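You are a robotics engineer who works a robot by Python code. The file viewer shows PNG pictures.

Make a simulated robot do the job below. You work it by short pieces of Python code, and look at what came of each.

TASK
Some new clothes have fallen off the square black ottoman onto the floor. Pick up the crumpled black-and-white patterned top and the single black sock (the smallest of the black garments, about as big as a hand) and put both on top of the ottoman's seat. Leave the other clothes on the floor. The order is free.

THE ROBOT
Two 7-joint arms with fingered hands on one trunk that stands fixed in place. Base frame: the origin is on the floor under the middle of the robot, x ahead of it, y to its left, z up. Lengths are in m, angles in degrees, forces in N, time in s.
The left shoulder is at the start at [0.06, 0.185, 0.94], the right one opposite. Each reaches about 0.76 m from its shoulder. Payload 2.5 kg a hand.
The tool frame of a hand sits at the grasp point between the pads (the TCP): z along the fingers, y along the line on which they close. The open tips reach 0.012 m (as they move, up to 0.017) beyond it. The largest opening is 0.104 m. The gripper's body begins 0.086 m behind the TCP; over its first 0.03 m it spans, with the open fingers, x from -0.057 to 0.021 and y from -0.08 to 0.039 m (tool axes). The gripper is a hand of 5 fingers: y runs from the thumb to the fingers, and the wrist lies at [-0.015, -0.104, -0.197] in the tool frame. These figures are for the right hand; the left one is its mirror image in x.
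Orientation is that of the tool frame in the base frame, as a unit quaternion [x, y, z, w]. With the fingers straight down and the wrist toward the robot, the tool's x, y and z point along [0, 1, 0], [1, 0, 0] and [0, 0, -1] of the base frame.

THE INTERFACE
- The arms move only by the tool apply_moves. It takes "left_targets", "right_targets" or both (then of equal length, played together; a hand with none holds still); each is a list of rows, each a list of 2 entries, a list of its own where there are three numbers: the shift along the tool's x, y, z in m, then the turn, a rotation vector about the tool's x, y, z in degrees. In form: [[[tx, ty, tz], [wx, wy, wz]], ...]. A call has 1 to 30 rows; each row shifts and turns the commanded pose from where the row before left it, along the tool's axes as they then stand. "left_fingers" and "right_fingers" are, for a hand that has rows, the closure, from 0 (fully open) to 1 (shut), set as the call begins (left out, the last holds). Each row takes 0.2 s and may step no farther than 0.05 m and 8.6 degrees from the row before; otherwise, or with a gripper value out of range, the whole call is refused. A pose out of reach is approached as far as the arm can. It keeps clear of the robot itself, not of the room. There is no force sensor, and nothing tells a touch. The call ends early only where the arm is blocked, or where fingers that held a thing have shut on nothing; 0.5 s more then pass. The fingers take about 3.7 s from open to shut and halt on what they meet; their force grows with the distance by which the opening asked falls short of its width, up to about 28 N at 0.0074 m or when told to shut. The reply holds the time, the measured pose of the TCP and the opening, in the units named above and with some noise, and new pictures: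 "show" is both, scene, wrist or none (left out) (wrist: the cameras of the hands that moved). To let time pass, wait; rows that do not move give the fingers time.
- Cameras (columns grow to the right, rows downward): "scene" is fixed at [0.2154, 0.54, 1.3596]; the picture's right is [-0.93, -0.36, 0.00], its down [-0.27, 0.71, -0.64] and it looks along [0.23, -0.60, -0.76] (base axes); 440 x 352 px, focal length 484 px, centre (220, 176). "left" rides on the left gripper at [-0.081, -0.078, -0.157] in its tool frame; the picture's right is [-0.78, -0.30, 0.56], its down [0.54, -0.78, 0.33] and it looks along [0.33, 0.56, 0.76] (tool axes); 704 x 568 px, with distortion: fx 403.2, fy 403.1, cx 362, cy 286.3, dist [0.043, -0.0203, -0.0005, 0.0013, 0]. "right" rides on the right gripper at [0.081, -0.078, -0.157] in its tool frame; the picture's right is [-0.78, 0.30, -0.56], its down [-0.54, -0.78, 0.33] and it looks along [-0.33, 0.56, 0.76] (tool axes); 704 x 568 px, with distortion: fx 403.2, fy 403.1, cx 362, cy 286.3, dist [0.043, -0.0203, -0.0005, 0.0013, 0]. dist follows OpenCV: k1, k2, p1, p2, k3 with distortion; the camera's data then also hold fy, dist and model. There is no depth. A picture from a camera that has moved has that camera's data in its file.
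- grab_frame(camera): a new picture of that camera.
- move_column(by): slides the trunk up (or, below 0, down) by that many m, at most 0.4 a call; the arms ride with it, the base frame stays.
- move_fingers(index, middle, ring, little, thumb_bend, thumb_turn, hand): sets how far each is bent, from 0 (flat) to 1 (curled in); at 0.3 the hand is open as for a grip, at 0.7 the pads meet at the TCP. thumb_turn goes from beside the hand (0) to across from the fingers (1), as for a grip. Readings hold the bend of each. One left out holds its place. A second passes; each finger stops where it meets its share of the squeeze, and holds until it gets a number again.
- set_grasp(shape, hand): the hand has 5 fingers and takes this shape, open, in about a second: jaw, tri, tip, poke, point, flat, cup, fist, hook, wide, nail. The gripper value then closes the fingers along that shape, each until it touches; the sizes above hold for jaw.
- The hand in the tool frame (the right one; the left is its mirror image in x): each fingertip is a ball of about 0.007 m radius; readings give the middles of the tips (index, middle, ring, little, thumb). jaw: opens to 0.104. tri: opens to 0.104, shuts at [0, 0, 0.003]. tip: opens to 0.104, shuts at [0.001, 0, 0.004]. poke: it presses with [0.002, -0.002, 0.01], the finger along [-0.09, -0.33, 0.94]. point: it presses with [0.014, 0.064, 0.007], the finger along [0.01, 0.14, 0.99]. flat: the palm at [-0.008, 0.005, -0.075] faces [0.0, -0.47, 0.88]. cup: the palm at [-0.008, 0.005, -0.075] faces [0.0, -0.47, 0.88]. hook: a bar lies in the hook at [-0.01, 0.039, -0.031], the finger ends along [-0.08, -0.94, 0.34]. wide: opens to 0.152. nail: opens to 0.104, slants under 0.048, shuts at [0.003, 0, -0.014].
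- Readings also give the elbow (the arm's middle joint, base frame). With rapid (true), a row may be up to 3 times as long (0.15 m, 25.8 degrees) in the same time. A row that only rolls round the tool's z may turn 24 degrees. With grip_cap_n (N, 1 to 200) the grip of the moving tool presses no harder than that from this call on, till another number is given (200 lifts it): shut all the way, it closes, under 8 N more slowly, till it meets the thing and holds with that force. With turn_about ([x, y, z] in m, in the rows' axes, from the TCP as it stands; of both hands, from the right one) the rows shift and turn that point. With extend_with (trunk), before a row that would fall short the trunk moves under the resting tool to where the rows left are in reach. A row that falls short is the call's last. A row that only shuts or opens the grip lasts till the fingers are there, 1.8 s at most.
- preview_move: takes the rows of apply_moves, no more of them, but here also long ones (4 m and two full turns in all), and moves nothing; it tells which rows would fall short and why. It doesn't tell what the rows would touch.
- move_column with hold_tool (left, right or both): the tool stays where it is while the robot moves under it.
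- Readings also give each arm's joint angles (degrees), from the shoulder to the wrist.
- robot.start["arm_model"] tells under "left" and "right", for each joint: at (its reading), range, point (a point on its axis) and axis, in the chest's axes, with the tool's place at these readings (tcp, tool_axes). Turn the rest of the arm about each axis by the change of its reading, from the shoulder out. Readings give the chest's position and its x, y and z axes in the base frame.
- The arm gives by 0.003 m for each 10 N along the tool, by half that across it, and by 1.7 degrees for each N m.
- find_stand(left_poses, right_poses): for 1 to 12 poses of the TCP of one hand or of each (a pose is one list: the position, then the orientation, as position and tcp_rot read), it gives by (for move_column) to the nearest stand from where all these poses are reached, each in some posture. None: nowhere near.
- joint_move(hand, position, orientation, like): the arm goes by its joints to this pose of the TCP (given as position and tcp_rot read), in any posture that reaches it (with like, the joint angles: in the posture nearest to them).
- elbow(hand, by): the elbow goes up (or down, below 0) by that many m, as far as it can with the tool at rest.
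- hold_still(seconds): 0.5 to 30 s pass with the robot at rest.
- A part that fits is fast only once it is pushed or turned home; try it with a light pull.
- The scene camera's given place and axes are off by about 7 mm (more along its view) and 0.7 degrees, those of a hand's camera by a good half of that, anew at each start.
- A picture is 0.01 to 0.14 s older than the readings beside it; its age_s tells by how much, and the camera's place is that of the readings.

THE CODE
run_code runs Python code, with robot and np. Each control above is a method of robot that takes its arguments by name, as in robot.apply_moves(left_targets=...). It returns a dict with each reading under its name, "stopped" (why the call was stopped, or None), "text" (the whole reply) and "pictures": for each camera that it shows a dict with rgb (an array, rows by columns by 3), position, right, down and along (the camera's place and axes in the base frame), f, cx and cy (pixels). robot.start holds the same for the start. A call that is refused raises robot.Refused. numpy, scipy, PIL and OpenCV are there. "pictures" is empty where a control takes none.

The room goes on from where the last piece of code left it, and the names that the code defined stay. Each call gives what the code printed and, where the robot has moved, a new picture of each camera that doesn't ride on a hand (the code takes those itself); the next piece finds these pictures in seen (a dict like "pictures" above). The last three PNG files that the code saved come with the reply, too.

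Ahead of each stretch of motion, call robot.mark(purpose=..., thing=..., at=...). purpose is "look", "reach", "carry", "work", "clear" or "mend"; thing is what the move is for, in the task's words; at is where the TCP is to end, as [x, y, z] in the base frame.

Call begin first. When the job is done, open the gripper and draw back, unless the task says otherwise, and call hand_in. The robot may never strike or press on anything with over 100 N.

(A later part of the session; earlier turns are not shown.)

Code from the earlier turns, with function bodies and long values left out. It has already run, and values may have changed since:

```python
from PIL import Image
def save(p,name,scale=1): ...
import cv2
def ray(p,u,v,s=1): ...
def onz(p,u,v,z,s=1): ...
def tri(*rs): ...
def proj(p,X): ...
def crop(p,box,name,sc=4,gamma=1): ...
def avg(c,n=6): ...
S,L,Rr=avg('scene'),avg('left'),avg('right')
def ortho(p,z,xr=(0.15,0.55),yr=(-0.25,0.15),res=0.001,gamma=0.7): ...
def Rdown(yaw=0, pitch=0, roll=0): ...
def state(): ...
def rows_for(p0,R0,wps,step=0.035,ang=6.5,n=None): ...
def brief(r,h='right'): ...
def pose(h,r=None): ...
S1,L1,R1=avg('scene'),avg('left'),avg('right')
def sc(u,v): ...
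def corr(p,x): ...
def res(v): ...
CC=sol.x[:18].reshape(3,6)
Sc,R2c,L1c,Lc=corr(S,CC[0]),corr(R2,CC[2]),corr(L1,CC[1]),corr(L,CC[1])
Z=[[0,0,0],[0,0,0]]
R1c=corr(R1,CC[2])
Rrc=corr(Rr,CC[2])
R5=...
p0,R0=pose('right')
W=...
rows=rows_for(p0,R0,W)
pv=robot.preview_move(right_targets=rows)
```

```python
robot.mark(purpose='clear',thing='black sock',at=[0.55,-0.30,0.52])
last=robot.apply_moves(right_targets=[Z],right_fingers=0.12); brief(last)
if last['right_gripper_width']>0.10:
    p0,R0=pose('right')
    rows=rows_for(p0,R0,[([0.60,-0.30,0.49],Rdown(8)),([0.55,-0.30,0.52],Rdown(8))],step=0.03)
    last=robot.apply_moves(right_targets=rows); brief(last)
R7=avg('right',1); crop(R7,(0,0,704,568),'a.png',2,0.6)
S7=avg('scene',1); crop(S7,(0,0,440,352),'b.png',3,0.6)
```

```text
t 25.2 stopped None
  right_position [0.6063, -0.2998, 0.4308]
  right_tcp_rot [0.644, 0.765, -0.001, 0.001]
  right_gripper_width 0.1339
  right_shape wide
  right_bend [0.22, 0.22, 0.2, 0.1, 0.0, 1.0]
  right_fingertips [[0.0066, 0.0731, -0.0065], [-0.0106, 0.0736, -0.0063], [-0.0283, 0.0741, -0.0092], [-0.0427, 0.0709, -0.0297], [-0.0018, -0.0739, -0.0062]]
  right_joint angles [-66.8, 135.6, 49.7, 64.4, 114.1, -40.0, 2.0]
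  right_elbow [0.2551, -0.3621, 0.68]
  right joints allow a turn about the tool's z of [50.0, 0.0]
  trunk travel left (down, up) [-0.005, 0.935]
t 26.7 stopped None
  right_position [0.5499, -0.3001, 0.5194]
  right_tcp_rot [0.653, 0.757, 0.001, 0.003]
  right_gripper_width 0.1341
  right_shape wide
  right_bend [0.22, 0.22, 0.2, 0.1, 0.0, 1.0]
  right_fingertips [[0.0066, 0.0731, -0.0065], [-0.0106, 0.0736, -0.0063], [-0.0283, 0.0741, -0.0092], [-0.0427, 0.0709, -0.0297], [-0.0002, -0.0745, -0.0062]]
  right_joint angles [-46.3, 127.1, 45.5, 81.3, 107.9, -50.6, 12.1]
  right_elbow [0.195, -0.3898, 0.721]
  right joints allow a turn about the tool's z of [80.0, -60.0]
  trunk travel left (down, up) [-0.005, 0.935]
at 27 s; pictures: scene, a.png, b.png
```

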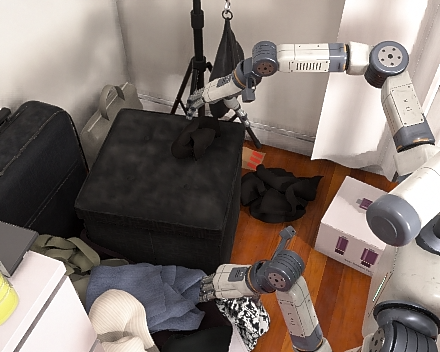

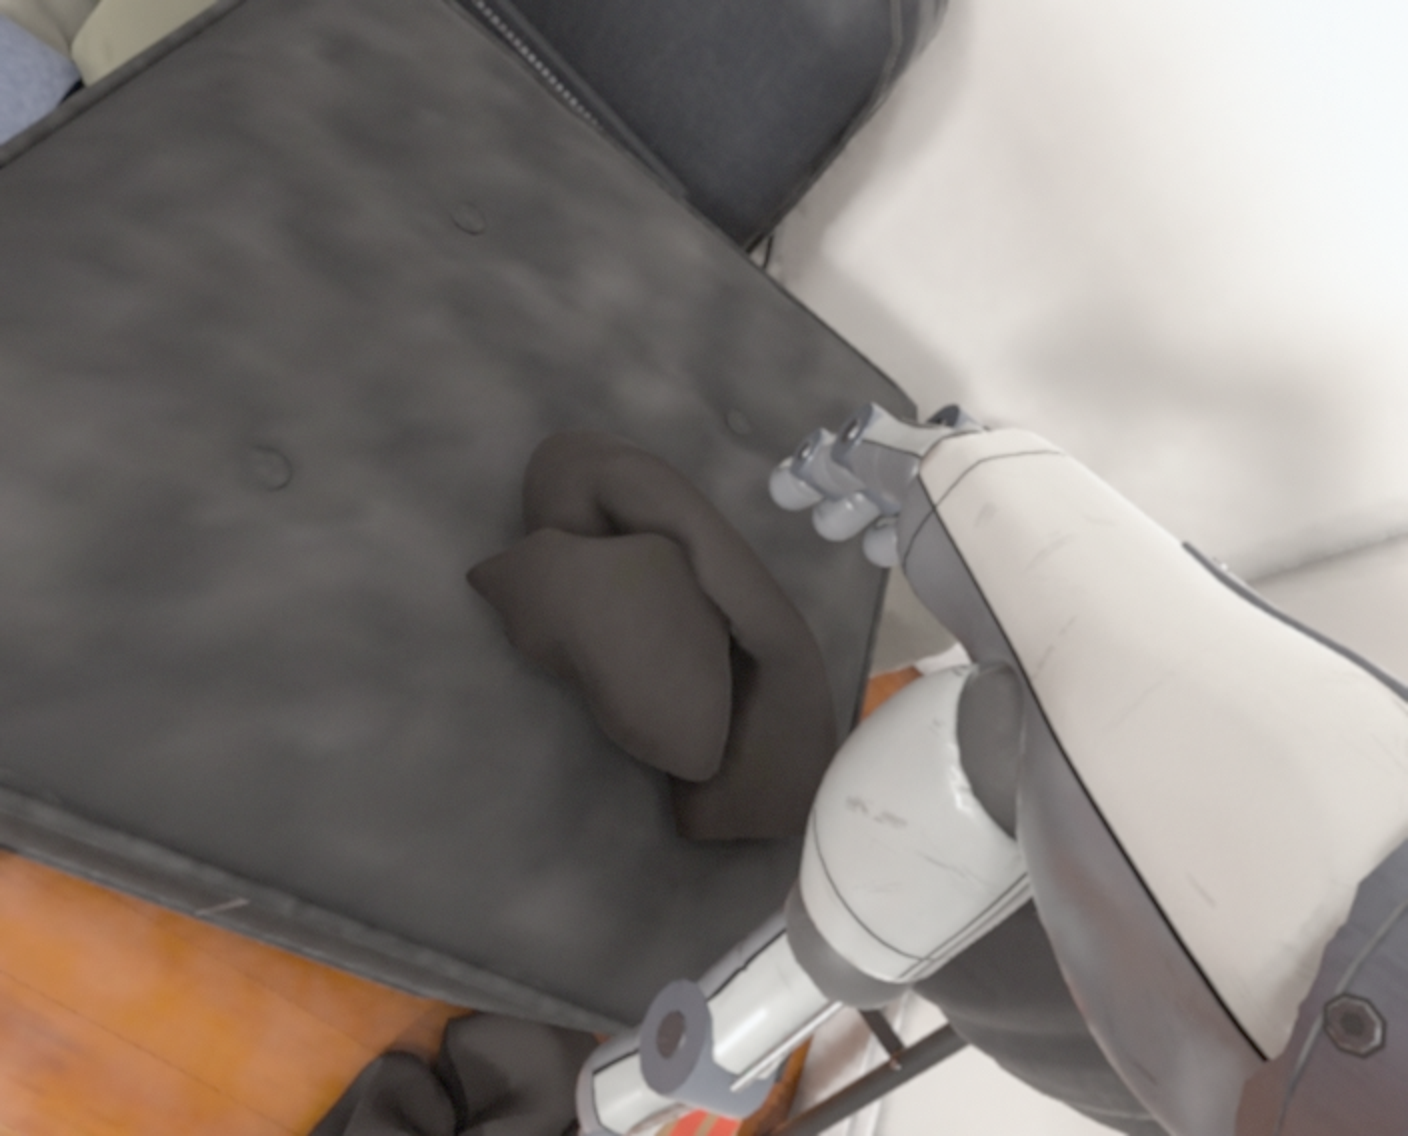

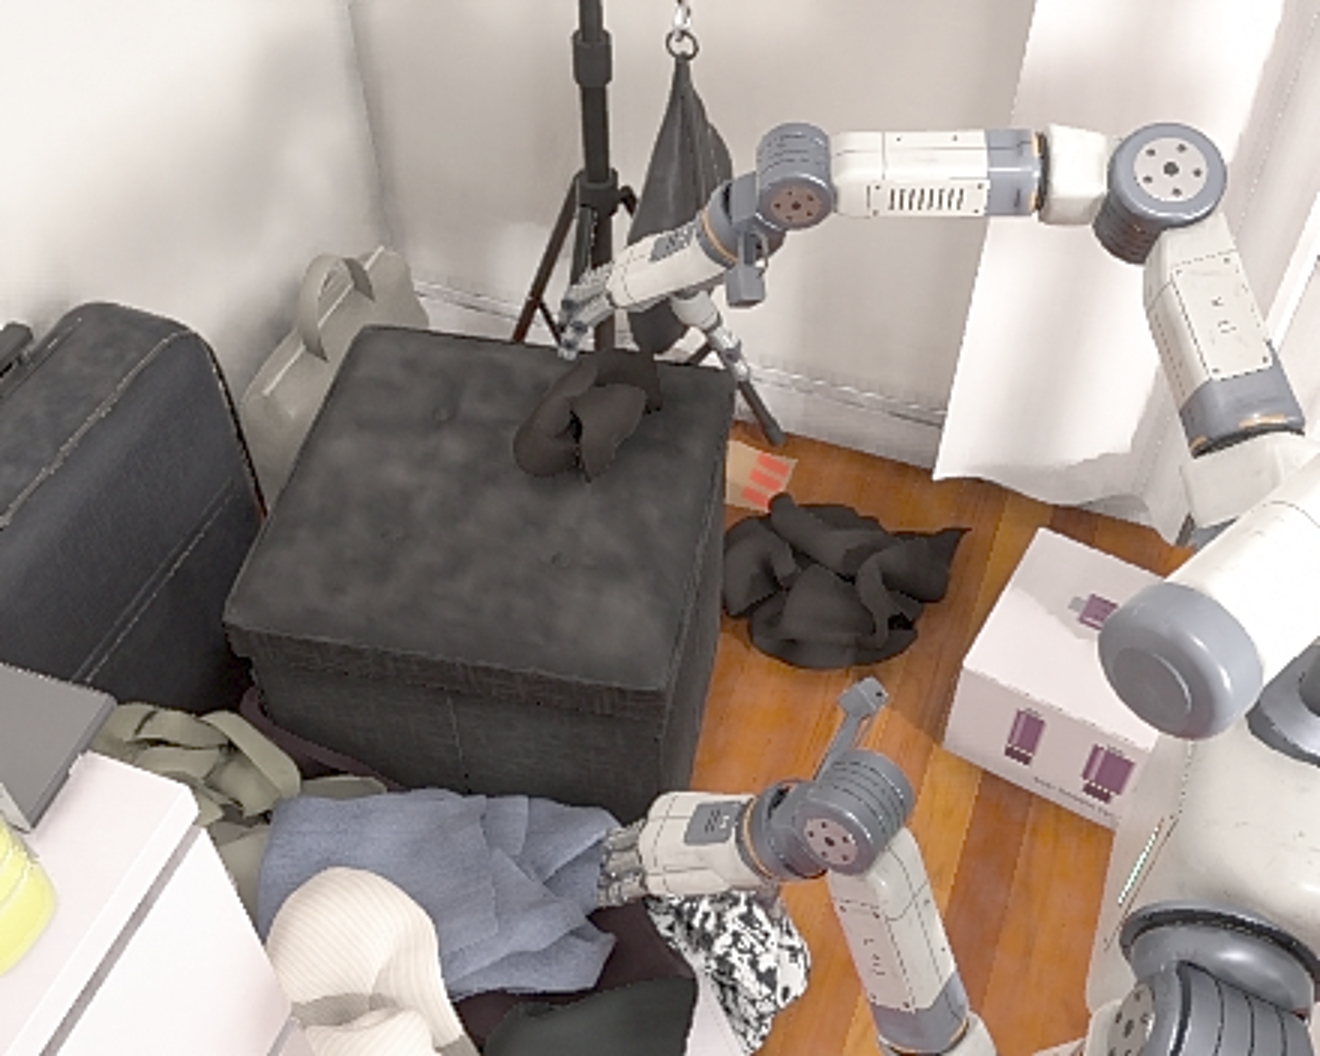

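```python
L7=avg('left',4); L7c=corr(L7,CC[1]); R5c=corr(R5,CC[2])
xr=(0.27,0.53);yr=(-0.16,0.08);rs=0.001
xs=np.arange(xr[1],xr[0],-rs); ys=np.arange(yr[1],yr[0],-rs)
X,Y=np.meshgrid(xs,ys,indexing='ij')
def warp(p,z):
    pts=np.stack([X.ravel(),Y.ravel(),np.broadcast_to(z,X.shape).ravel()],1)
    uv=proj(p,pts).reshape(X.shape+(2,)).astype(np.float32)
    return cv2.remap(p['rgb'],uv[...,0],uv[...,1],cv2.INTER_LINEAR)
def ncc(a,b,s=6):
    g=lambda v:cv2.GaussianBlur(v,(0,0),s)
    ma,mb=g(a),g(b); return (g(a*b)-ma*mb)/np.sqrt((g(a*a)-ma*ma+30)*(g(b*b)-mb*mb+30))
zs=np.arange(0,0.2,0.004); sco=[]
for z in zs:
    w=[warp(p,z).mean(2).astype(np.float32) for p in (L1c,R2c,R5c,Lc)]
    sco.append(ncc(w[0],w[1])+0.7*ncc(w[1],w[2])+0.5*ncc(w[0],w[2])+0.5*ncc(w[3],w[1]))
sco=np.array(sco); H=zs[sco.argmax(0)]; conf=sco.max(0)
print('     ',' '.join('%5.2f'%y for y in ys[10::10]))
for i in range(10,len(xs),10): print('%.2f '%xs[i],' '.join('%5.0f'%(H[i,j]*1000) if conf[i,j]>1.1 else '    .' for j in range(10,len(ys),10)))
a=cv2.resize(warp(L7c,H),None,fx=4,fy=4); Image.fromarray(a).save('a.png')
Image.fromarray(np.hstack([ortho(p,0.05,xr=(0.25,0.53),yr=(-0.17,0.09),res=0.0005,gamma=0.8) for p in (corr(S7,CC[0]),L7c,R5c)])).save('b.png')
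save(L7,'c.png',1.5)
```

```text
0.07  0.06  0.05  0.04  0.03  0.02  0.01 -0.00 -0.01 -0.02 -0.03 -0.04 -0.05 -0.06 -0.07 -0.08 -0.09 -0.10 -0.11 -0.12 -0.13 -0.14 -0.15
0.52      .     .     .     .     .     .     .     .     .     .     .     .     .     .     .     .     .     .     .     .     .     .     .
0.51      .     .     .     .     .     .     .     .     .     .     .     .     .     .     .     .     .     .     .     .     .     .     .
0.50      .     .     .     .     .     .     .     .     .     .     .     .   128   132     .     .     .     .     .     .     .     .     .
0.49      .     .     .     .     .     .     .     .     .     .     .     .   100   112     .     .     .     .     .     .     .     .     .
0.48      .     .     .     .     .     .     .     .     .     .     .   112   112   116     .     .     .     .     .     .     .     .     .
0.47      .     .     .     .     .     .     .     .    84    84   116     .     .   124   124     .     .     .     .     .     .     .     .
0.46      .     .     .     .     .     .     .    88    88   120   124     .     .   132   132   128   124     .     .     .     .     .     .
0.45      .     .     .     .     .     .     .    88    92   124   140     .   136   136   136   128   124   120   112   100     .     .     .
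0.44      .     .     .     .     .     .     .    92     .     .   144   144   140   140   140   136   128   120   108    92    88     .     .
0.43      .     .     .     .     .     .     .     .     .     .   144   144   144   136   136   136   124   104   104    96    84    56     .
0.42      .     .     .     .     .     .     .     .     .     .   144   144   136   136     .   100   108   108     .   104    68    56    32
0.41      .     .     .     .     .   100     .     .     .     .     .     .     .     .    96    96    80   104    32    36    36    36     .
0.40      .     .     .     .   100     .     .     .   124   124   124     .   116     .     .     .     .     .    36    40    40    40     .
0.39      .     .     .     .     .     .     .     .   124   124   124   120   116   112     .     .     .    36    48    48    44     .     .
0.38      .     .     .     .     .     .     .   116   120   120   124   120     .     .     .     .    56    44     4     .     .     .     .
0.37      .     .     .     .     .   100   100   112   116   116     .     .     .   112     .     .    64    16    12     .     .     .     .
0.36      .     .     .     .     .     .   104   108   112   112   112   112     .     .     .     .    68    28     .     .     .     .     .
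0.35      .     .     .     .     .     .     .   108   108   108   112   112     .     .     .    96    44    36     .     .     .     .     .
0.34      .     .     .     .     .     .     .   104   100   104     .    72    72    76    88    92     .     .     .     .     .     .     .
0.33      .     .     .     .     .     .     .     .    72    72    72    72     .    76    56    96     .     .     .     .     .     .     .
0.32      .     .     .     .     .    44     .    64    64    68    68    68     .    68    64     .     .     .     .     .     .     .     .
0.31      .     .     .     .     .    44    40     .    60    64    64    64    64    64    64     .     .     .     .     .     .     .     .
0.30      .     .     .     .     .     .     .     .     .    64    60    60    60     .     .     .     .     .     .     .     .     .     .
0.29      .     .     .     .     .     .     .     .     .     .     .     .     .     .     .     .     .     .     .     .     .     .     .
0.28      .     .     .     .     .     .     .     .     .     .     .     .     .     .     .     .     .     .     .     .     .     .     .
at 27 s; pictures: a.png, b.png, c.png
```

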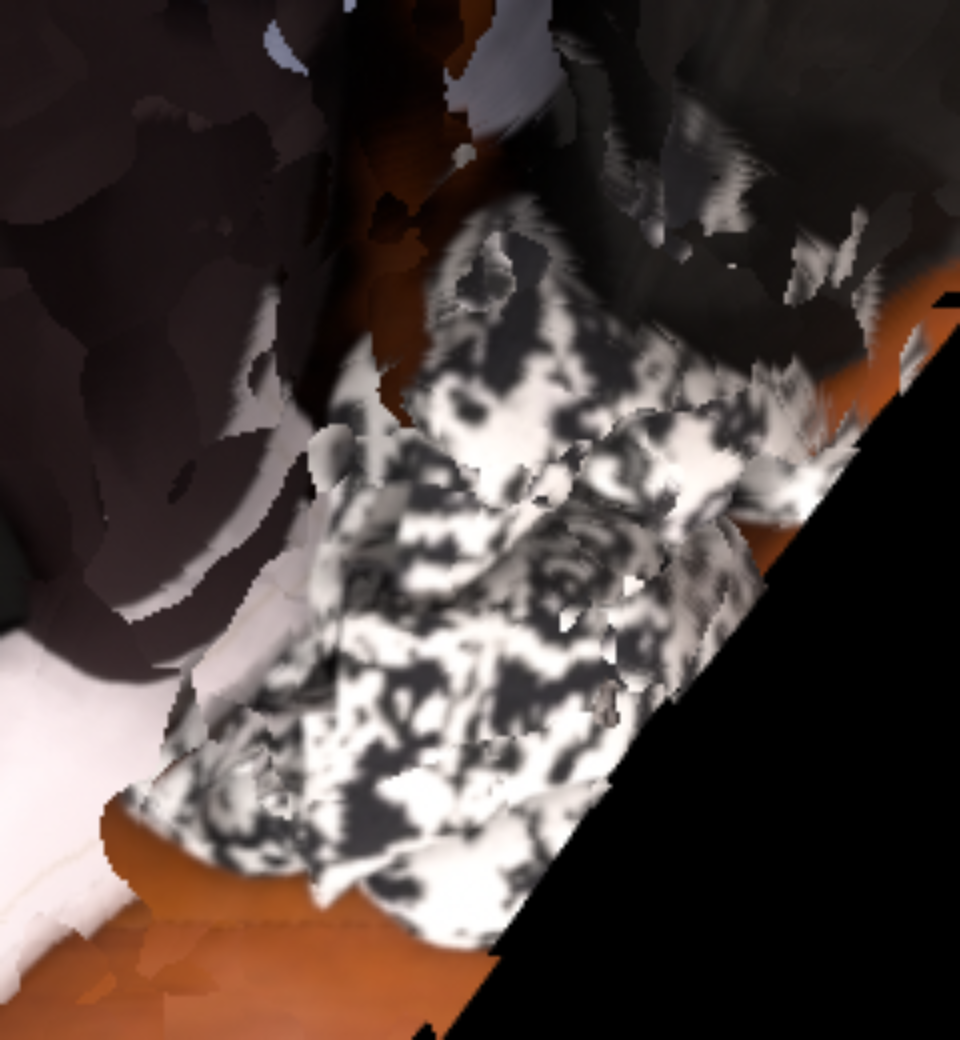

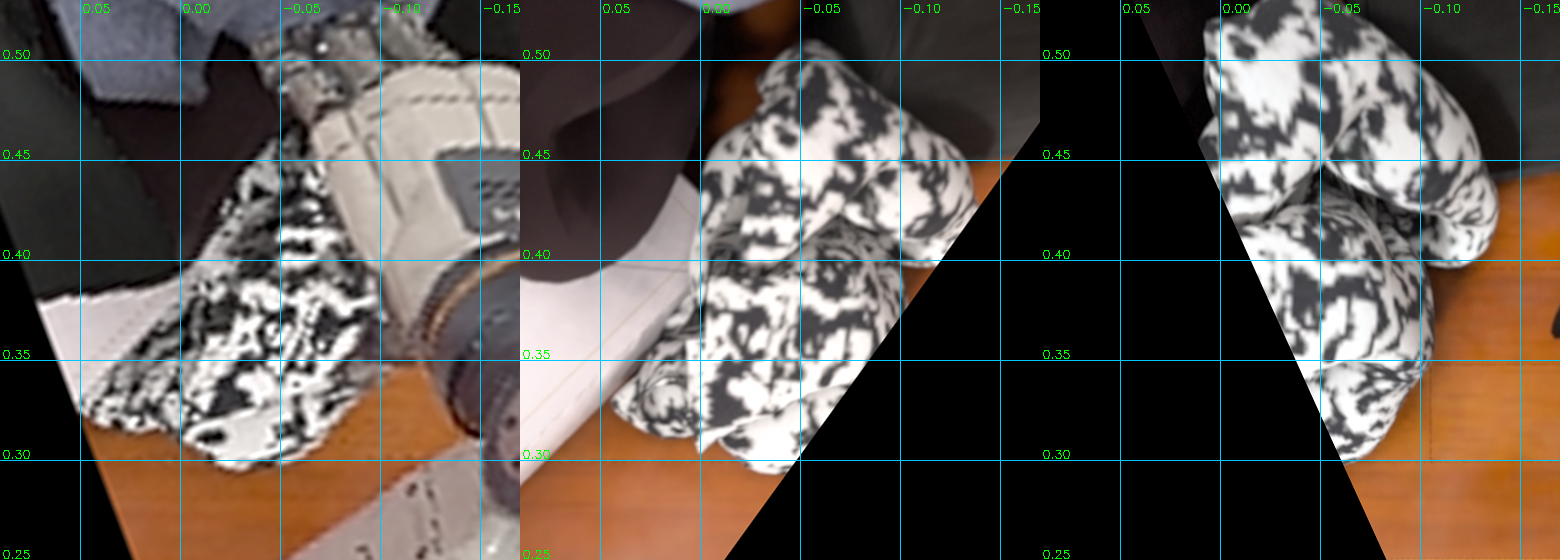

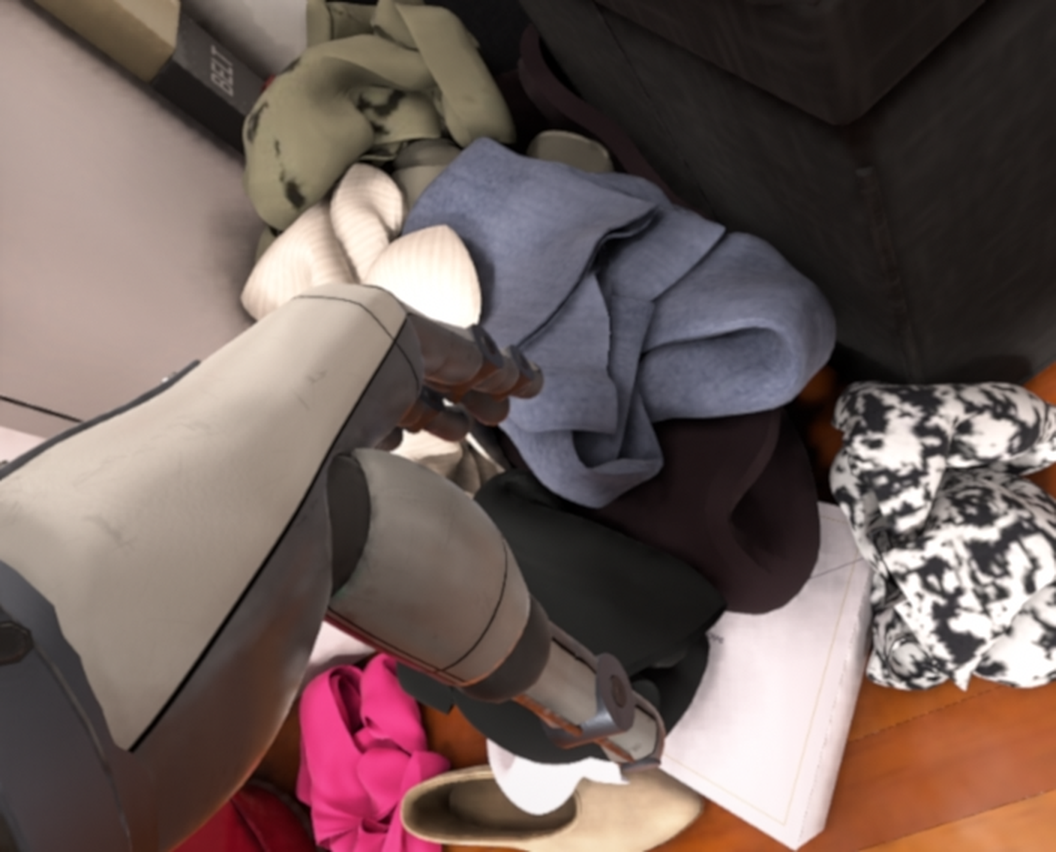

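```python
print('maroon fold',tri(ray(Lc,262/4+500,478/4+280),ray(L7c,734,517,1.5)))
print('maroon low',tri(ray(Lc,285/4+500,611/4+280),ray(L7c,755,613,1.5)))
print('box corner',tri(ray(Lc,343/4+500,990/4+280),ray(L7c,795,849,1.5)))
print('box far corner',tri(ray(R2c,158,130,1.5),ray(L7c,832,503,1.5)))
for z in (0.06,0.1,0.14,0.18):
    print(z,'L7',[onz(L7c,*uv,z,1.5)[:2].round(3).tolist() for uv in [(755,613),(790,600),(812,570),(820,530),(812,470),(790,410)]])
    print(z,'R2',[onz(R2c,*uv,z,1.5)[:2].round(3).tolist() for uv in [(0,140),(40,152),(80,156),(130,140),(180,112),(230,70)]])
# height of the top as it lies now
S7c=corr(avg('scene',6),CC[0]); sco=[]
for z in zs:
    w=[warp(p,z).mean(2).astype(np.float32) for p in (L7c,R5c,S7c)]
    sco.append(ncc(w[0],w[1])+ncc(w[0],w[2]))
sco=np.array(sco); H=zs[sco.argmax(0)]; conf=sco.max(0)
print('     ',' '.join('%5.2f'%y for y in ys[10::10]))
for i in range(10,len(xs),10): print('%.2f '%xs[i],' '.join('%5.0f'%(H[i,j]*1000) if conf[i,j]>0.9 else '    .' for j in range(10,len(ys),10)))
p0,R0=pose('right')
for yaw in (10,60,75,90):
    W=[([0.42,-0.305,0.50],Rdown(8+.1*(yaw-8))),([0.37,-0.29,0.40],Rdown(8+.25*(yaw-8))),([0.345,-0.19,0.26],Rdown(8+.65*(yaw-8))),([0.35,-0.065,0.17],Rdown(yaw)),([0.355,-0.055,0.04],Rdown(yaw))]
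    rows=rows_for(p0,R0,W);print(yaw,len(rows),robot.preview_move(right_targets=rows)['text'])
```

```text
maroon fold (array([0.4051, 0.0423, 0.2103]), [0.0009, 0.0009])
maroon low (array([0.3699, 0.0658, 0.1597]), [0.0004, 0.0004])
box corner (array([0.2586, 0.1287, 0.0761]), [0.0012, 0.0012])
box far corner (array([0.4214, 0.0064, 0.0987]), [0.0052, 0.0052])
0.06 L7 [[0.39, 0.088], [0.388, 0.062], [0.4, 0.038], [0.421, 0.019], [0.462, 0.001], [0.512, -0.01]]
0.06 R2 [[0.42, 0.061], [0.421, 0.049], [0.426, 0.037], [0.444, 0.025], [0.47, 0.012], [0.508, -0.001]]
0.1 L7 [[0.382, 0.079], [0.38, 0.055], [0.39, 0.034], [0.41, 0.017], [0.448, 0.0], [0.493, -0.01]]
0.1 R2 [[0.389, 0.048], [0.39, 0.038], [0.395, 0.028], [0.41, 0.018], [0.432, 0.007], [0.464, -0.004]]
0.14 L7 [[0.374, 0.07], [0.372, 0.049], [0.381, 0.029], [0.399, 0.014], [0.433, -0.001], [0.474, -0.01]]
0.14 R2 [[0.359, 0.035], [0.36, 0.027], [0.364, 0.02], [0.376, 0.011], [0.394, 0.002], [0.42, -0.007]]
0.18 L7 [[0.365, 0.062], [0.364, 0.042], [0.372, 0.025], [0.388, 0.011], [0.418, -0.002], [0.456, -0.011]]
0.18 R2 [[0.329, 0.023], [0.33, 0.017], [0.332, 0.011], [0.342, 0.004], [0.356, -0.003], [0.376, -0.01]]
       0.07  0.06  0.05  0.04  0.03  0.02  0.01 -0.00 -0.01 -0.02 -0.03 -0.04 -0.05 -0.06 -0.07 -0.08 -0.09 -0.10 -0.11 -0.12 -0.13 -0.14 -0.15
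0.52      .     .     .     .     .     .     .     .     .     .     .     .     .     .     .     .     .     .     .     .     .     .     .
0.51      .     .     .     .     .     .     .     .     .     .     .     .     .   196     .     .     .     .     .     .     .     .     .
0.50      .     .     .     .     .     .     .     .     .     .     .     .     .     .     .     .     .     .     .     .     .     .     .
0.49      .     .     .     .     .     .     .     .     .     .     .     .     .     .     .     .     .     .     .     .     .     .     .
0.48      .     .     .     .     .     .     .     .     .     .   108   108     .     .     .     .     .     .     .     .     .     .     .
0.47      .     .     .     .     .     .     .     .     .     .     .     .     .     .     .     .     .     .     .     .     .     .     .
0.46      .     .     .     .     .     .     .     .     .     .     .     .     .     .     .     .     .     .     .     .     .     .     .
0.45      .     .     .     .     .     .     .     .   108   128     .     .     .     .     .     .     .     .     .     .    40    28    12
0.44      .     .     .     .     .     .     .    88   108   136     .     .     .     .     .     .     .     .     .     .    48    36     .
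0.43      .     .     .     .     .     .     .     .    96     .     .     .     .     .     .     .     .     .     .     .    68    40     .
0.42      .     .     .     .     .     .     .     .     .     .     .   136     .   132     .     .     .     .     .     .     .    36     .
0.41      .     .     .     .     .     .     .     .     .     .   156   144     .     .     .     .     .     .     .     .     .     .     .
0.40      .     .     .     .     .   124     .     .     .     .     .     .   112     .     .     .     .     .    48    40     .     .     .
0.39      .     .     .   128   128     .     .     .     .   112     .     .     .    20    12     .     .     .     .     .     .     .     .
0.38    180   116   124   128     .     .     .     .     .     .   112   116   108     .     .     .     .     .     .     .     .     .     .
0.37    184   120   120     .     .     .     .     .     .     .     .     .     .     .     .     .     .    96     .     .     .     .     .
0.36      .     .     .     .     .     .     .     .     .     .     .     .     .     .     .     .     .    36     .     .     .     .     .
0.35      .     .     .     .     .     .     .     .     .     .     .     .     .    88     .     .    36     .     .     .     .     .     .
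0.34      .     .     .     .     .     .     .     .     .     .     .     .     .     .     .     .     .     .     .     .     .     .     .
0.33      .     .     .     .     .     .     .     .     .     .     .     .     .     .     .     .     .     .     .     .     .     .     .
0.32      .     .     .     .     .     .     .     .     .     .     .     .     .     .     .     .     .     .     .     .     .     .     .
0.31      .     .     .     .     .     .     .     .     .     .     .     .     .     .     .     .     .     .     .     .     .     .     .
0.30      .     .     .     .     .     .     .     .     .     .     .     .     .     .     .     .     .     .     .     .     .     .     .
0.29      .     .     .     .     .     .     .     .     .     .     .     .     .     .     .     .     .     .     .     .     .     .     .
0.28      .     .     .     .     .     .     .     .     .     .     .     .     .     .     .     .     .     .     .     .     .     .     .
10 22 every row is in reach
right fingertips at the last pose, as now bent (base frame): [[0.425, -0.034, 0.049], [0.429, -0.051, 0.048], [0.432, -0.068, 0.051], [0.432, -0.083, 0.072], [0.281, -0.065, 0.05]]
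60 22 every row is in reach
right fingertips at the last pose, as now bent (base frame): [[0.386, 0.014, 0.049], [0.401, 0.006, 0.048], [0.416, -0.003, 0.051], [0.427, -0.013, 0.072], [0.317, -0.117, 0.049]]
75 22 every row is in reach
right fingertips at the last pose, as now bent (base frame): [[0.367, 0.02, 0.049], [0.384, 0.016, 0.048], [0.401, 0.012, 0.051], [0.414, 0.005, 0.072], [0.335, -0.124, 0.049]]
90 22 every row is in reach
right fingertips at the last pose, as now bent (base frame): [[0.349, 0.02, 0.05], [0.366, 0.021, 0.049], [0.383, 0.021, 0.051], [0.398, 0.018, 0.072], [0.354, -0.127, 0.049]]
at 27 s; pictures: scene
```

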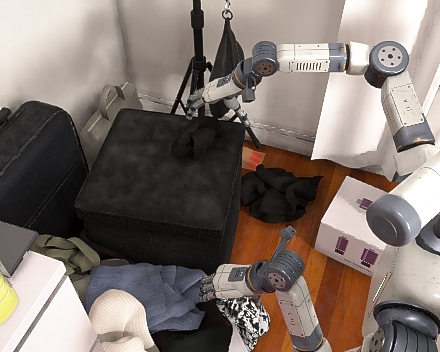

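```python
p0,R0=pose('right')
G=np.array([0.352,-0.046,0.038]); RG=Rdown(-30,0,18)
hov=G-0.13*RG.apply([0,0,1])
W=[([0.42,-0.31,0.50],Rdown(6)),([0.36,-0.30,0.405],Rdown(0)),([0.325,-0.19,0.26],Rdown(-17,0,10)),(hov,RG)]
rows=rows_for(p0,R0,W,step=0.04)
pv=robot.preview_move(right_targets=rows+[[[0,0,0.13],[0,0,0]]]);print(len(rows),hov,pv['text'])
if 'every row is in reach' in pv['text']:
    robot.mark(purpose='reach',thing='black-and-white patterned top',at=G.tolist())
    last=robot.apply_moves(right_targets=rows); brief(last)
    R8=avg('right',3); L8=avg('left',3)
    R8c=corr(R8,CC[2]);L8c=corr(L8,CC[1])
    tips=G+RG.apply(np.array(last['right_fingertips']))
    for p,n in ((R8c,'a.png'),(L8c,'b.png')):
        a=cv2.resize((255*(p['rgb']/255.)**0.7).astype(np.uint8),None,fx=2,fy=2,interpolation=cv2.INTER_CUBIC)
        for t in tips:
            uv=proj(p,[t,t-0.06*RG.apply([0,0,1])])*2
            cv2.circle(a,tuple(uv[0].astype(int).tolist()),6,(0,255,0),2);cv2.line(a,tuple(uv[0].astype(int).tolist()),tuple(uv[1].astype(int).tolist()),(0,255,0),1)
        Image.fromarray(a).save(n)
```

```text
16 [ 0.3319 -0.0808  0.1616] every row is in reach
right fingertips at the last pose, as now bent (base frame): [[0.416, -0.077, 0.048], [0.409, -0.091, 0.042], [0.401, -0.106, 0.039], [0.388, -0.123, 0.055], [0.286, -0.008, 0.047]]
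t 30.8 stopped None
  right_position [0.3328, -0.0805, 0.1649]
  right_tcp_rot [0.856, 0.493, 0.133, -0.082]
  right_gripper_width 0.1341
  right_shape wide
  right_bend [0.22, 0.22, 0.2, 0.1, 0.0, 1.0]
  right_fingertips [[0.0066, 0.0731, -0.0065], [-0.0106, 0.0736, -0.0063], [-0.0272, 0.074, -0.0085], [-0.0427, 0.0709, -0.0297], [-0.0002, -0.0745, -0.0062]]
  right_joint angles [-17.8, 15.8, -33.4, 116.2, -27.0, -64.9, 78.9]
  right_elbow [-0.0032, -0.247, 0.3554]
  right joints allow a turn about the tool's z of [30.0, -350.0]
  trunk travel left (down, up) [-0.005, 0.935]
at 31 s; pictures: scene, a.png, b.png
```

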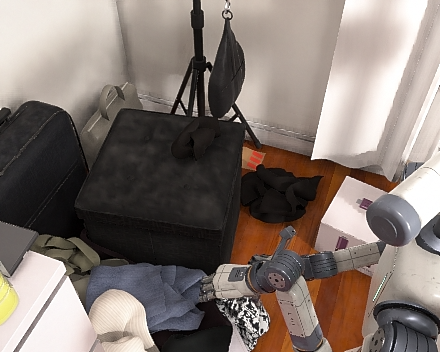

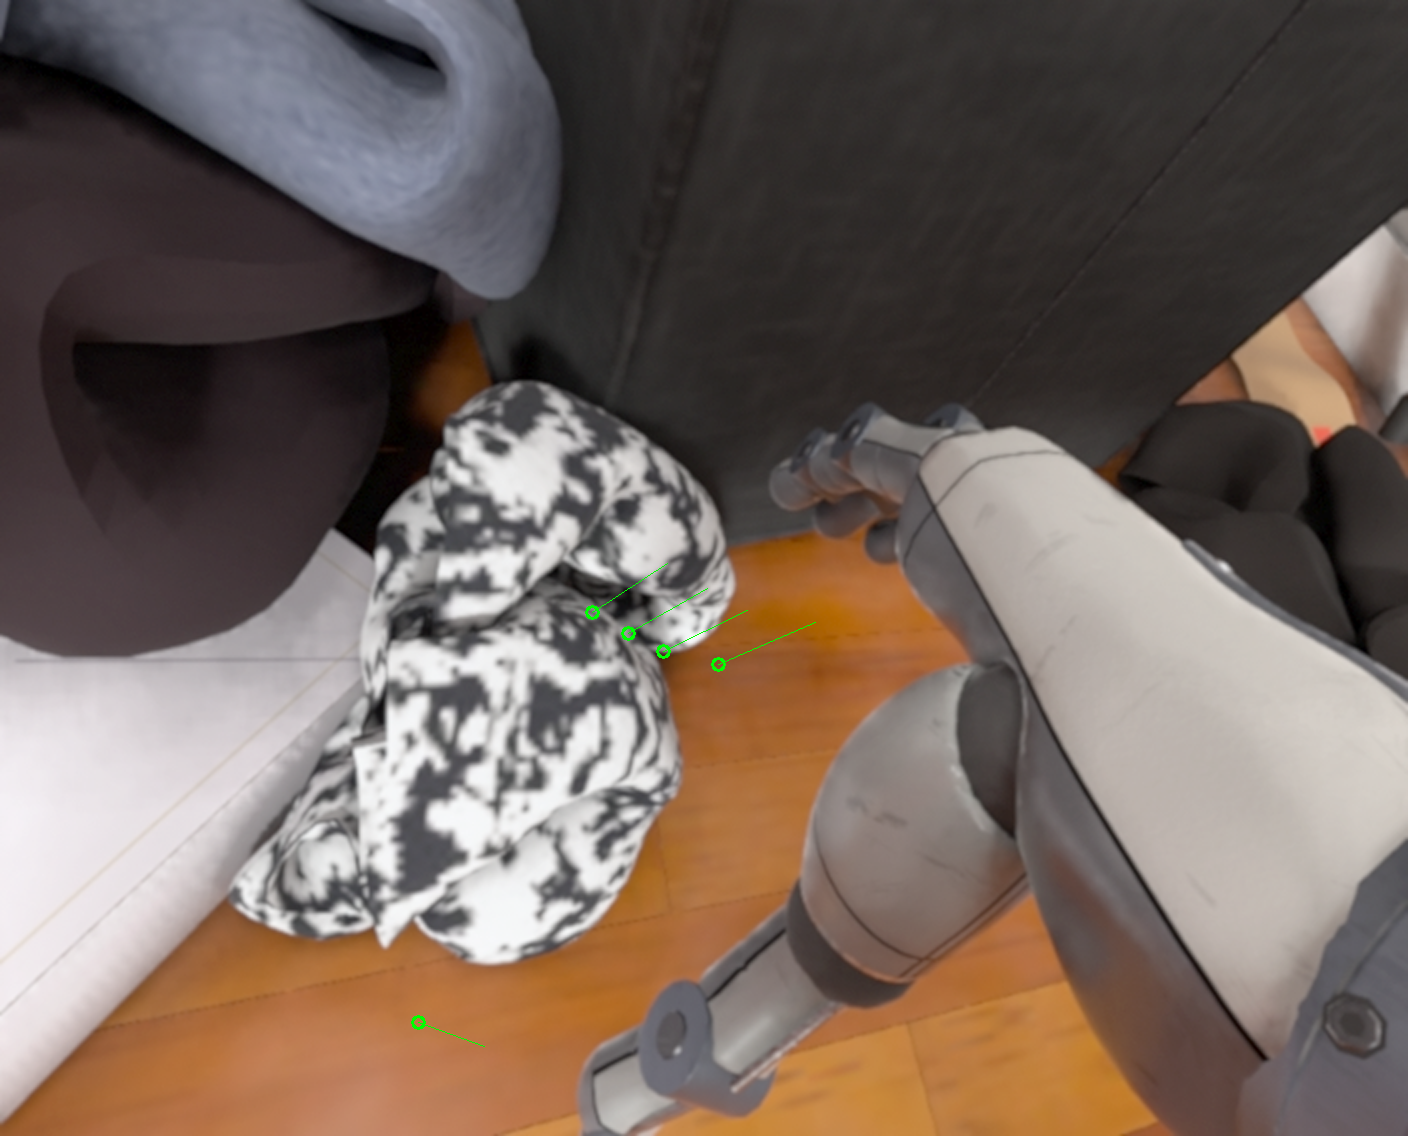

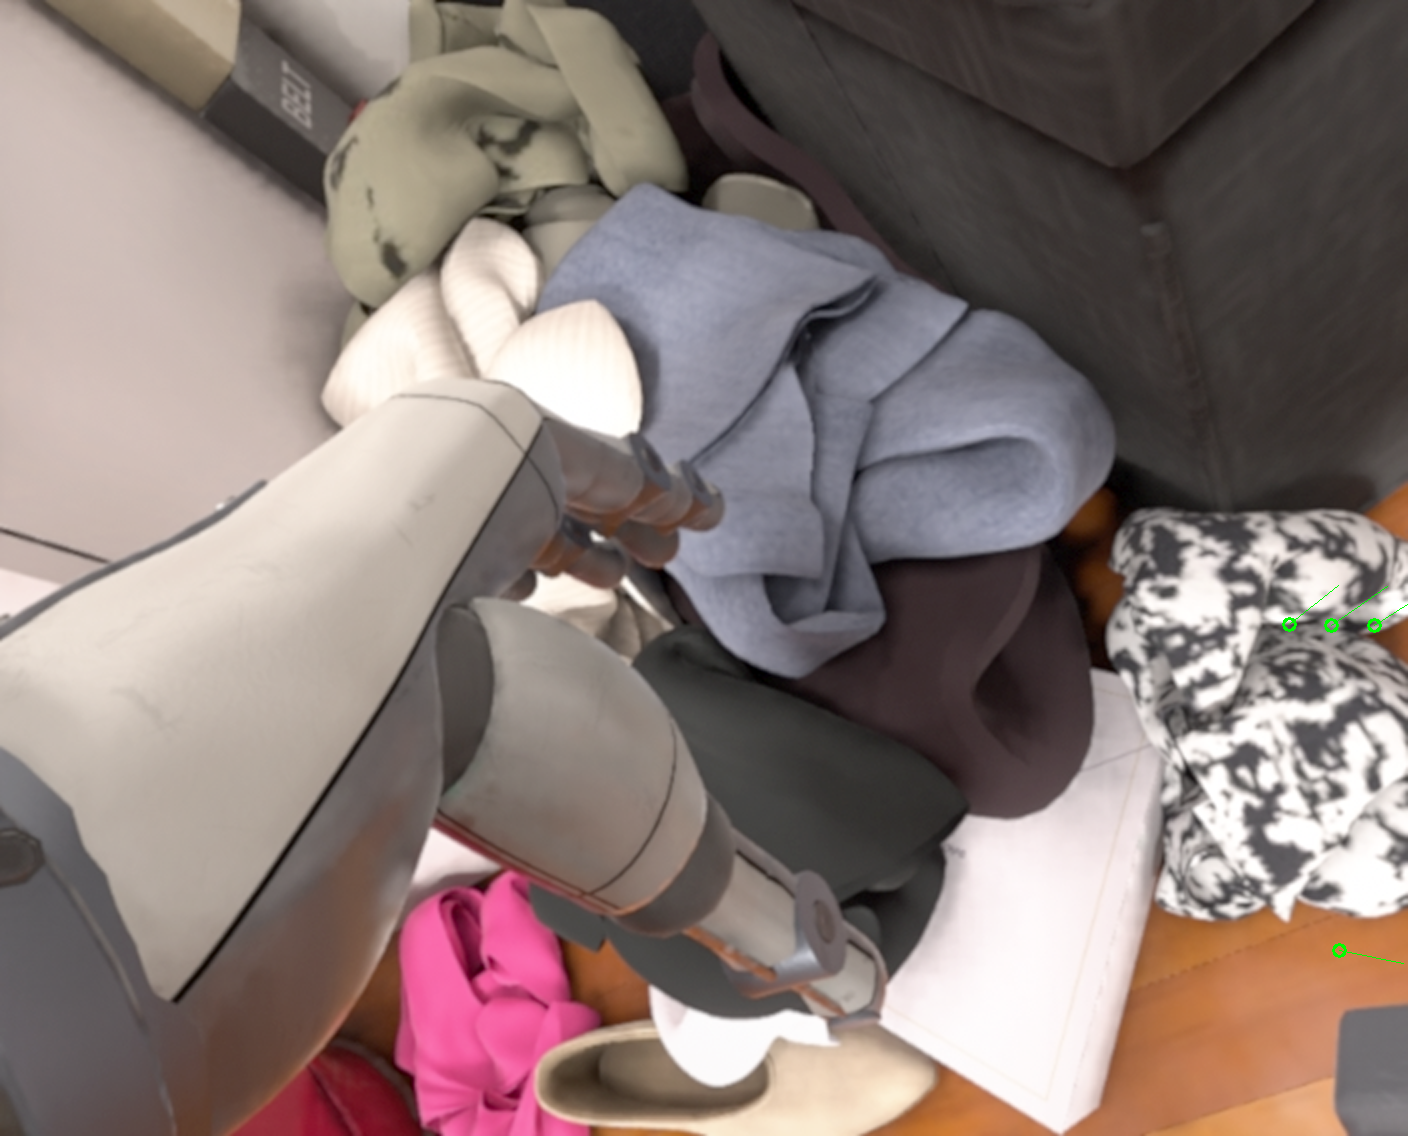

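```python
p0,R0=pose('right')
G=np.array([0.353,-0.041,0.036])
robot.mark(purpose='reach',thing='black-and-white patterned top',at=G.tolist())
rows=rows_for(p0,R0,[(G+[-0.011,-0.013,0.06],RG),(G,RG)],step=0.02)
pv=robot.preview_move(right_targets=rows);print(len(rows),pv['text'])
if 'every row is in reach' in pv['text']:
    last=robot.apply_moves(right_targets=rows); brief(last)
    R9=avg('right',1); crop(R9,(0,0,704,568),'a.png',2,0.7)
    L9=avg('left',1); crop(L9,(0,0,704,568),'b.png',2,0.7)
```

```text
8 every row is in reach
right fingertips at the last pose, as now bent (base frame): [[0.417, -0.073, 0.043], [0.41, -0.087, 0.037], [0.402, -0.101, 0.035], [0.389, -0.119, 0.05], [0.287, -0.004, 0.041]]
t 33.5 stopped None
  right_position [0.3522, -0.039, 0.0345]
  right_tcp_rot [0.856, 0.492, 0.136, -0.078]
  right_gripper_width 0.134
  right_shape wide
  right_bend [0.21, 0.22, 0.2, 0.1, 0.0, 1.0]
  right_fingertips [[0.0061, 0.0734, -0.0062], [-0.0106, 0.0736, -0.0063], [-0.0285, 0.074, -0.0088], [-0.0427, 0.0709, -0.0297], [-0.0002, -0.0745, -0.0062]]
  right_joint angles [-5.0, 6.8, -42.0, 74.5, -41.6, -46.2, 103.3]
  right_elbow [0.053, -0.2027, 0.3418]
  right joints allow a turn about the tool's z of [20.0, -350.0]
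  trunk travel left (down, up) [-0.005, 0.935]
at 34 s; pictures: scene, a.png, b.png
```

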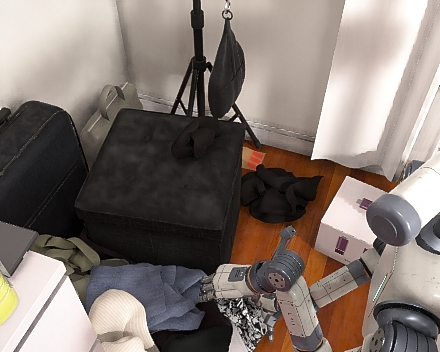

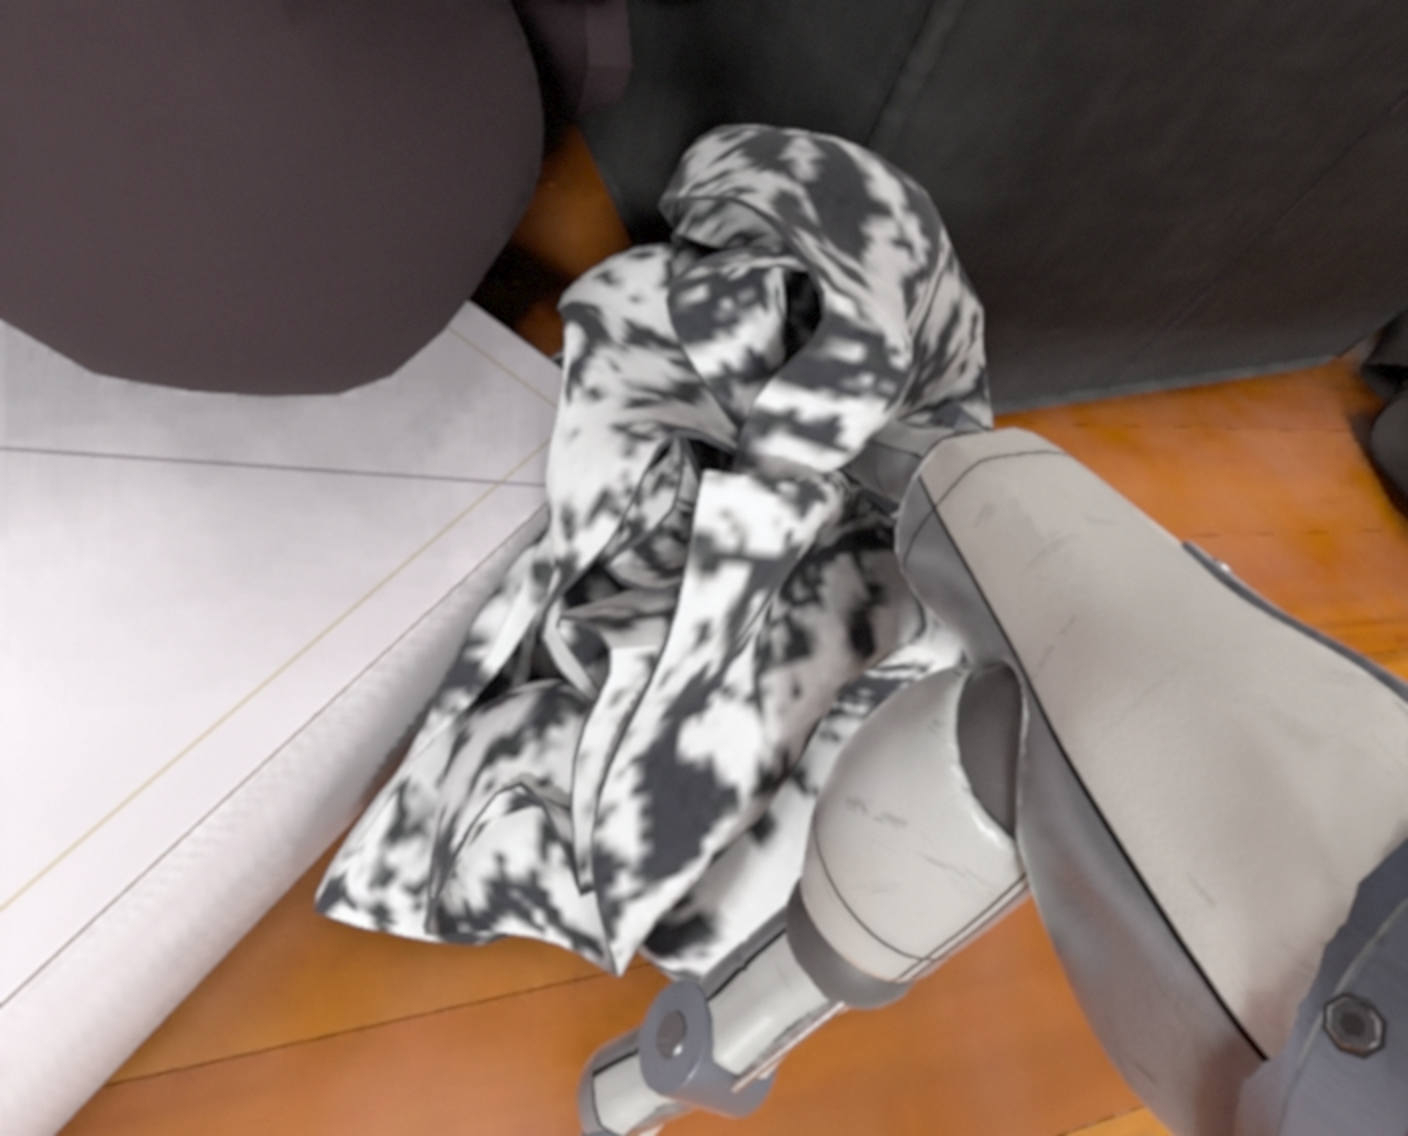

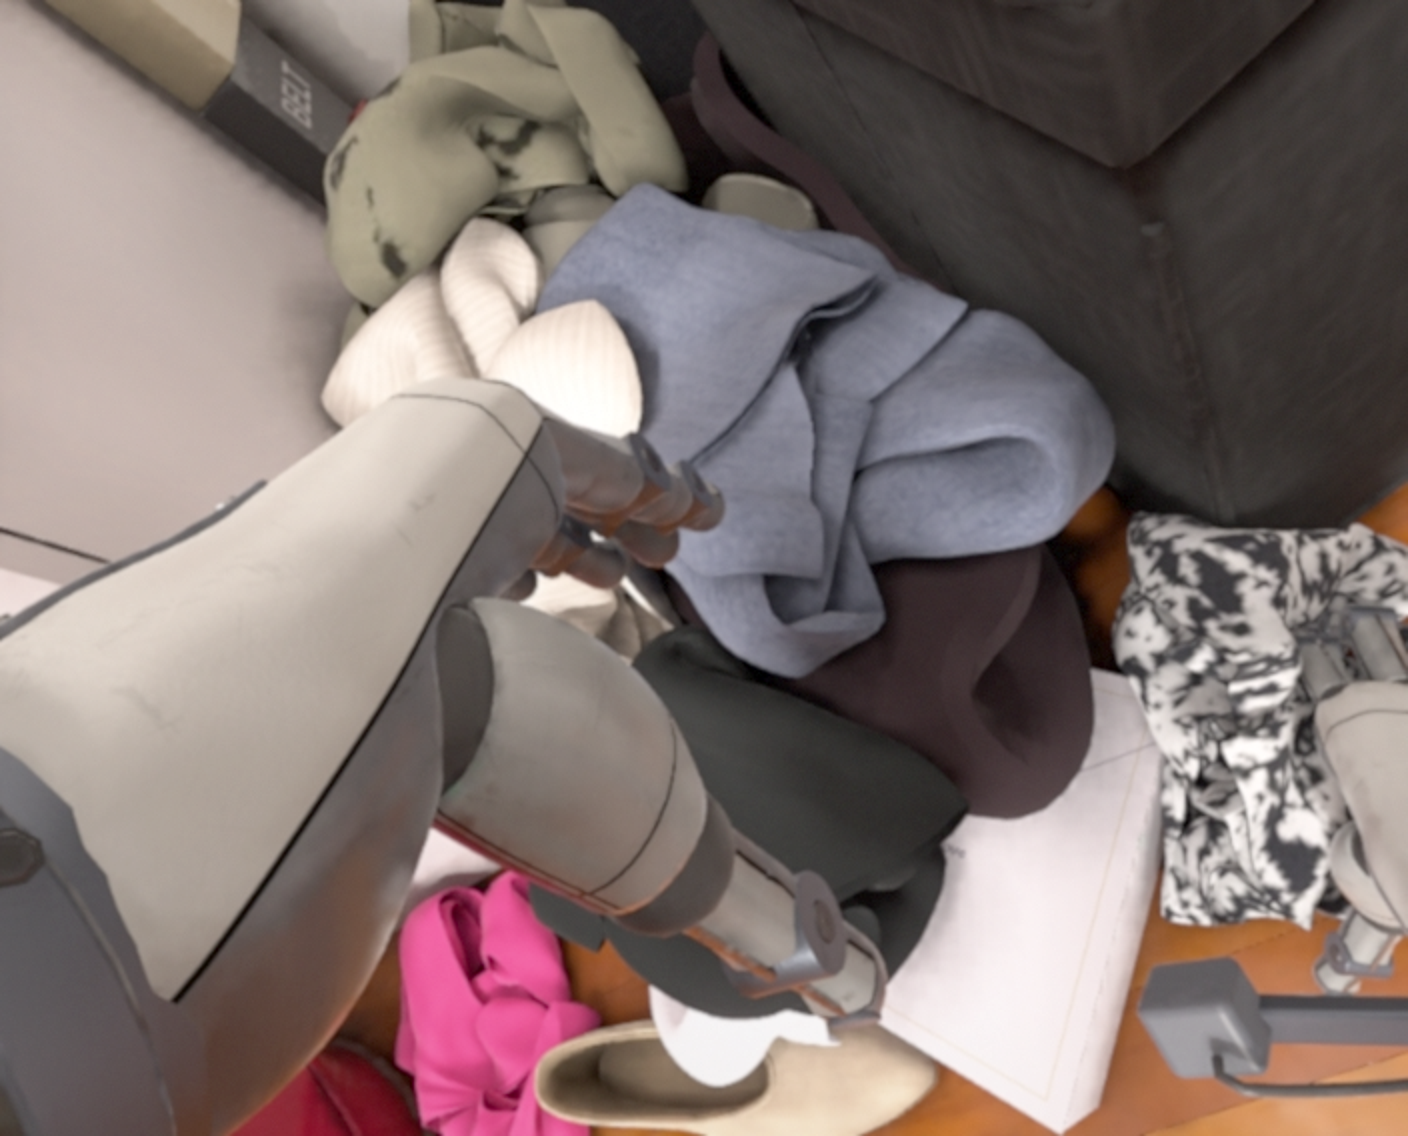

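```python
last=robot.apply_moves(right_targets=[Z]*4,right_fingers=1.0); brief(last)
R10=avg('right',1); crop(R10,(0,0,704,568),'a.png',2,0.7)
L10=avg('left',1); crop(L10,(0,0,704,568),'b.png',2,0.7)
```

```text
t 39.8 stopped None
  right_position [0.3518, -0.0389, 0.0346]
  right_tcp_rot [0.856, 0.493, 0.136, -0.078]
  right_gripper_width 0.0108
  right_shape wide
  right_bend [0.52, 0.71, 0.61, 0.61, 0.64, 1.0]
  right_fingertips [[0.0056, 0.0281, 0.0051], [-0.0135, 0.0019, 0.0047], [-0.0283, 0.0191, 0.0], [-0.0434, 0.0209, -0.0116], [0.0054, -0.0025, -0.0013]]
  right_joint angles [-5.0, 6.9, -42.1, 74.7, -41.5, -46.2, 103.2]
  right_elbow [0.053, -0.2027, 0.3418]
  right joints allow a turn about the tool's z of [20.0, -350.0]
  trunk travel left (down, up) [-0.005, 0.935]
at 40 s; pictures: scene, a.png, b.png
```

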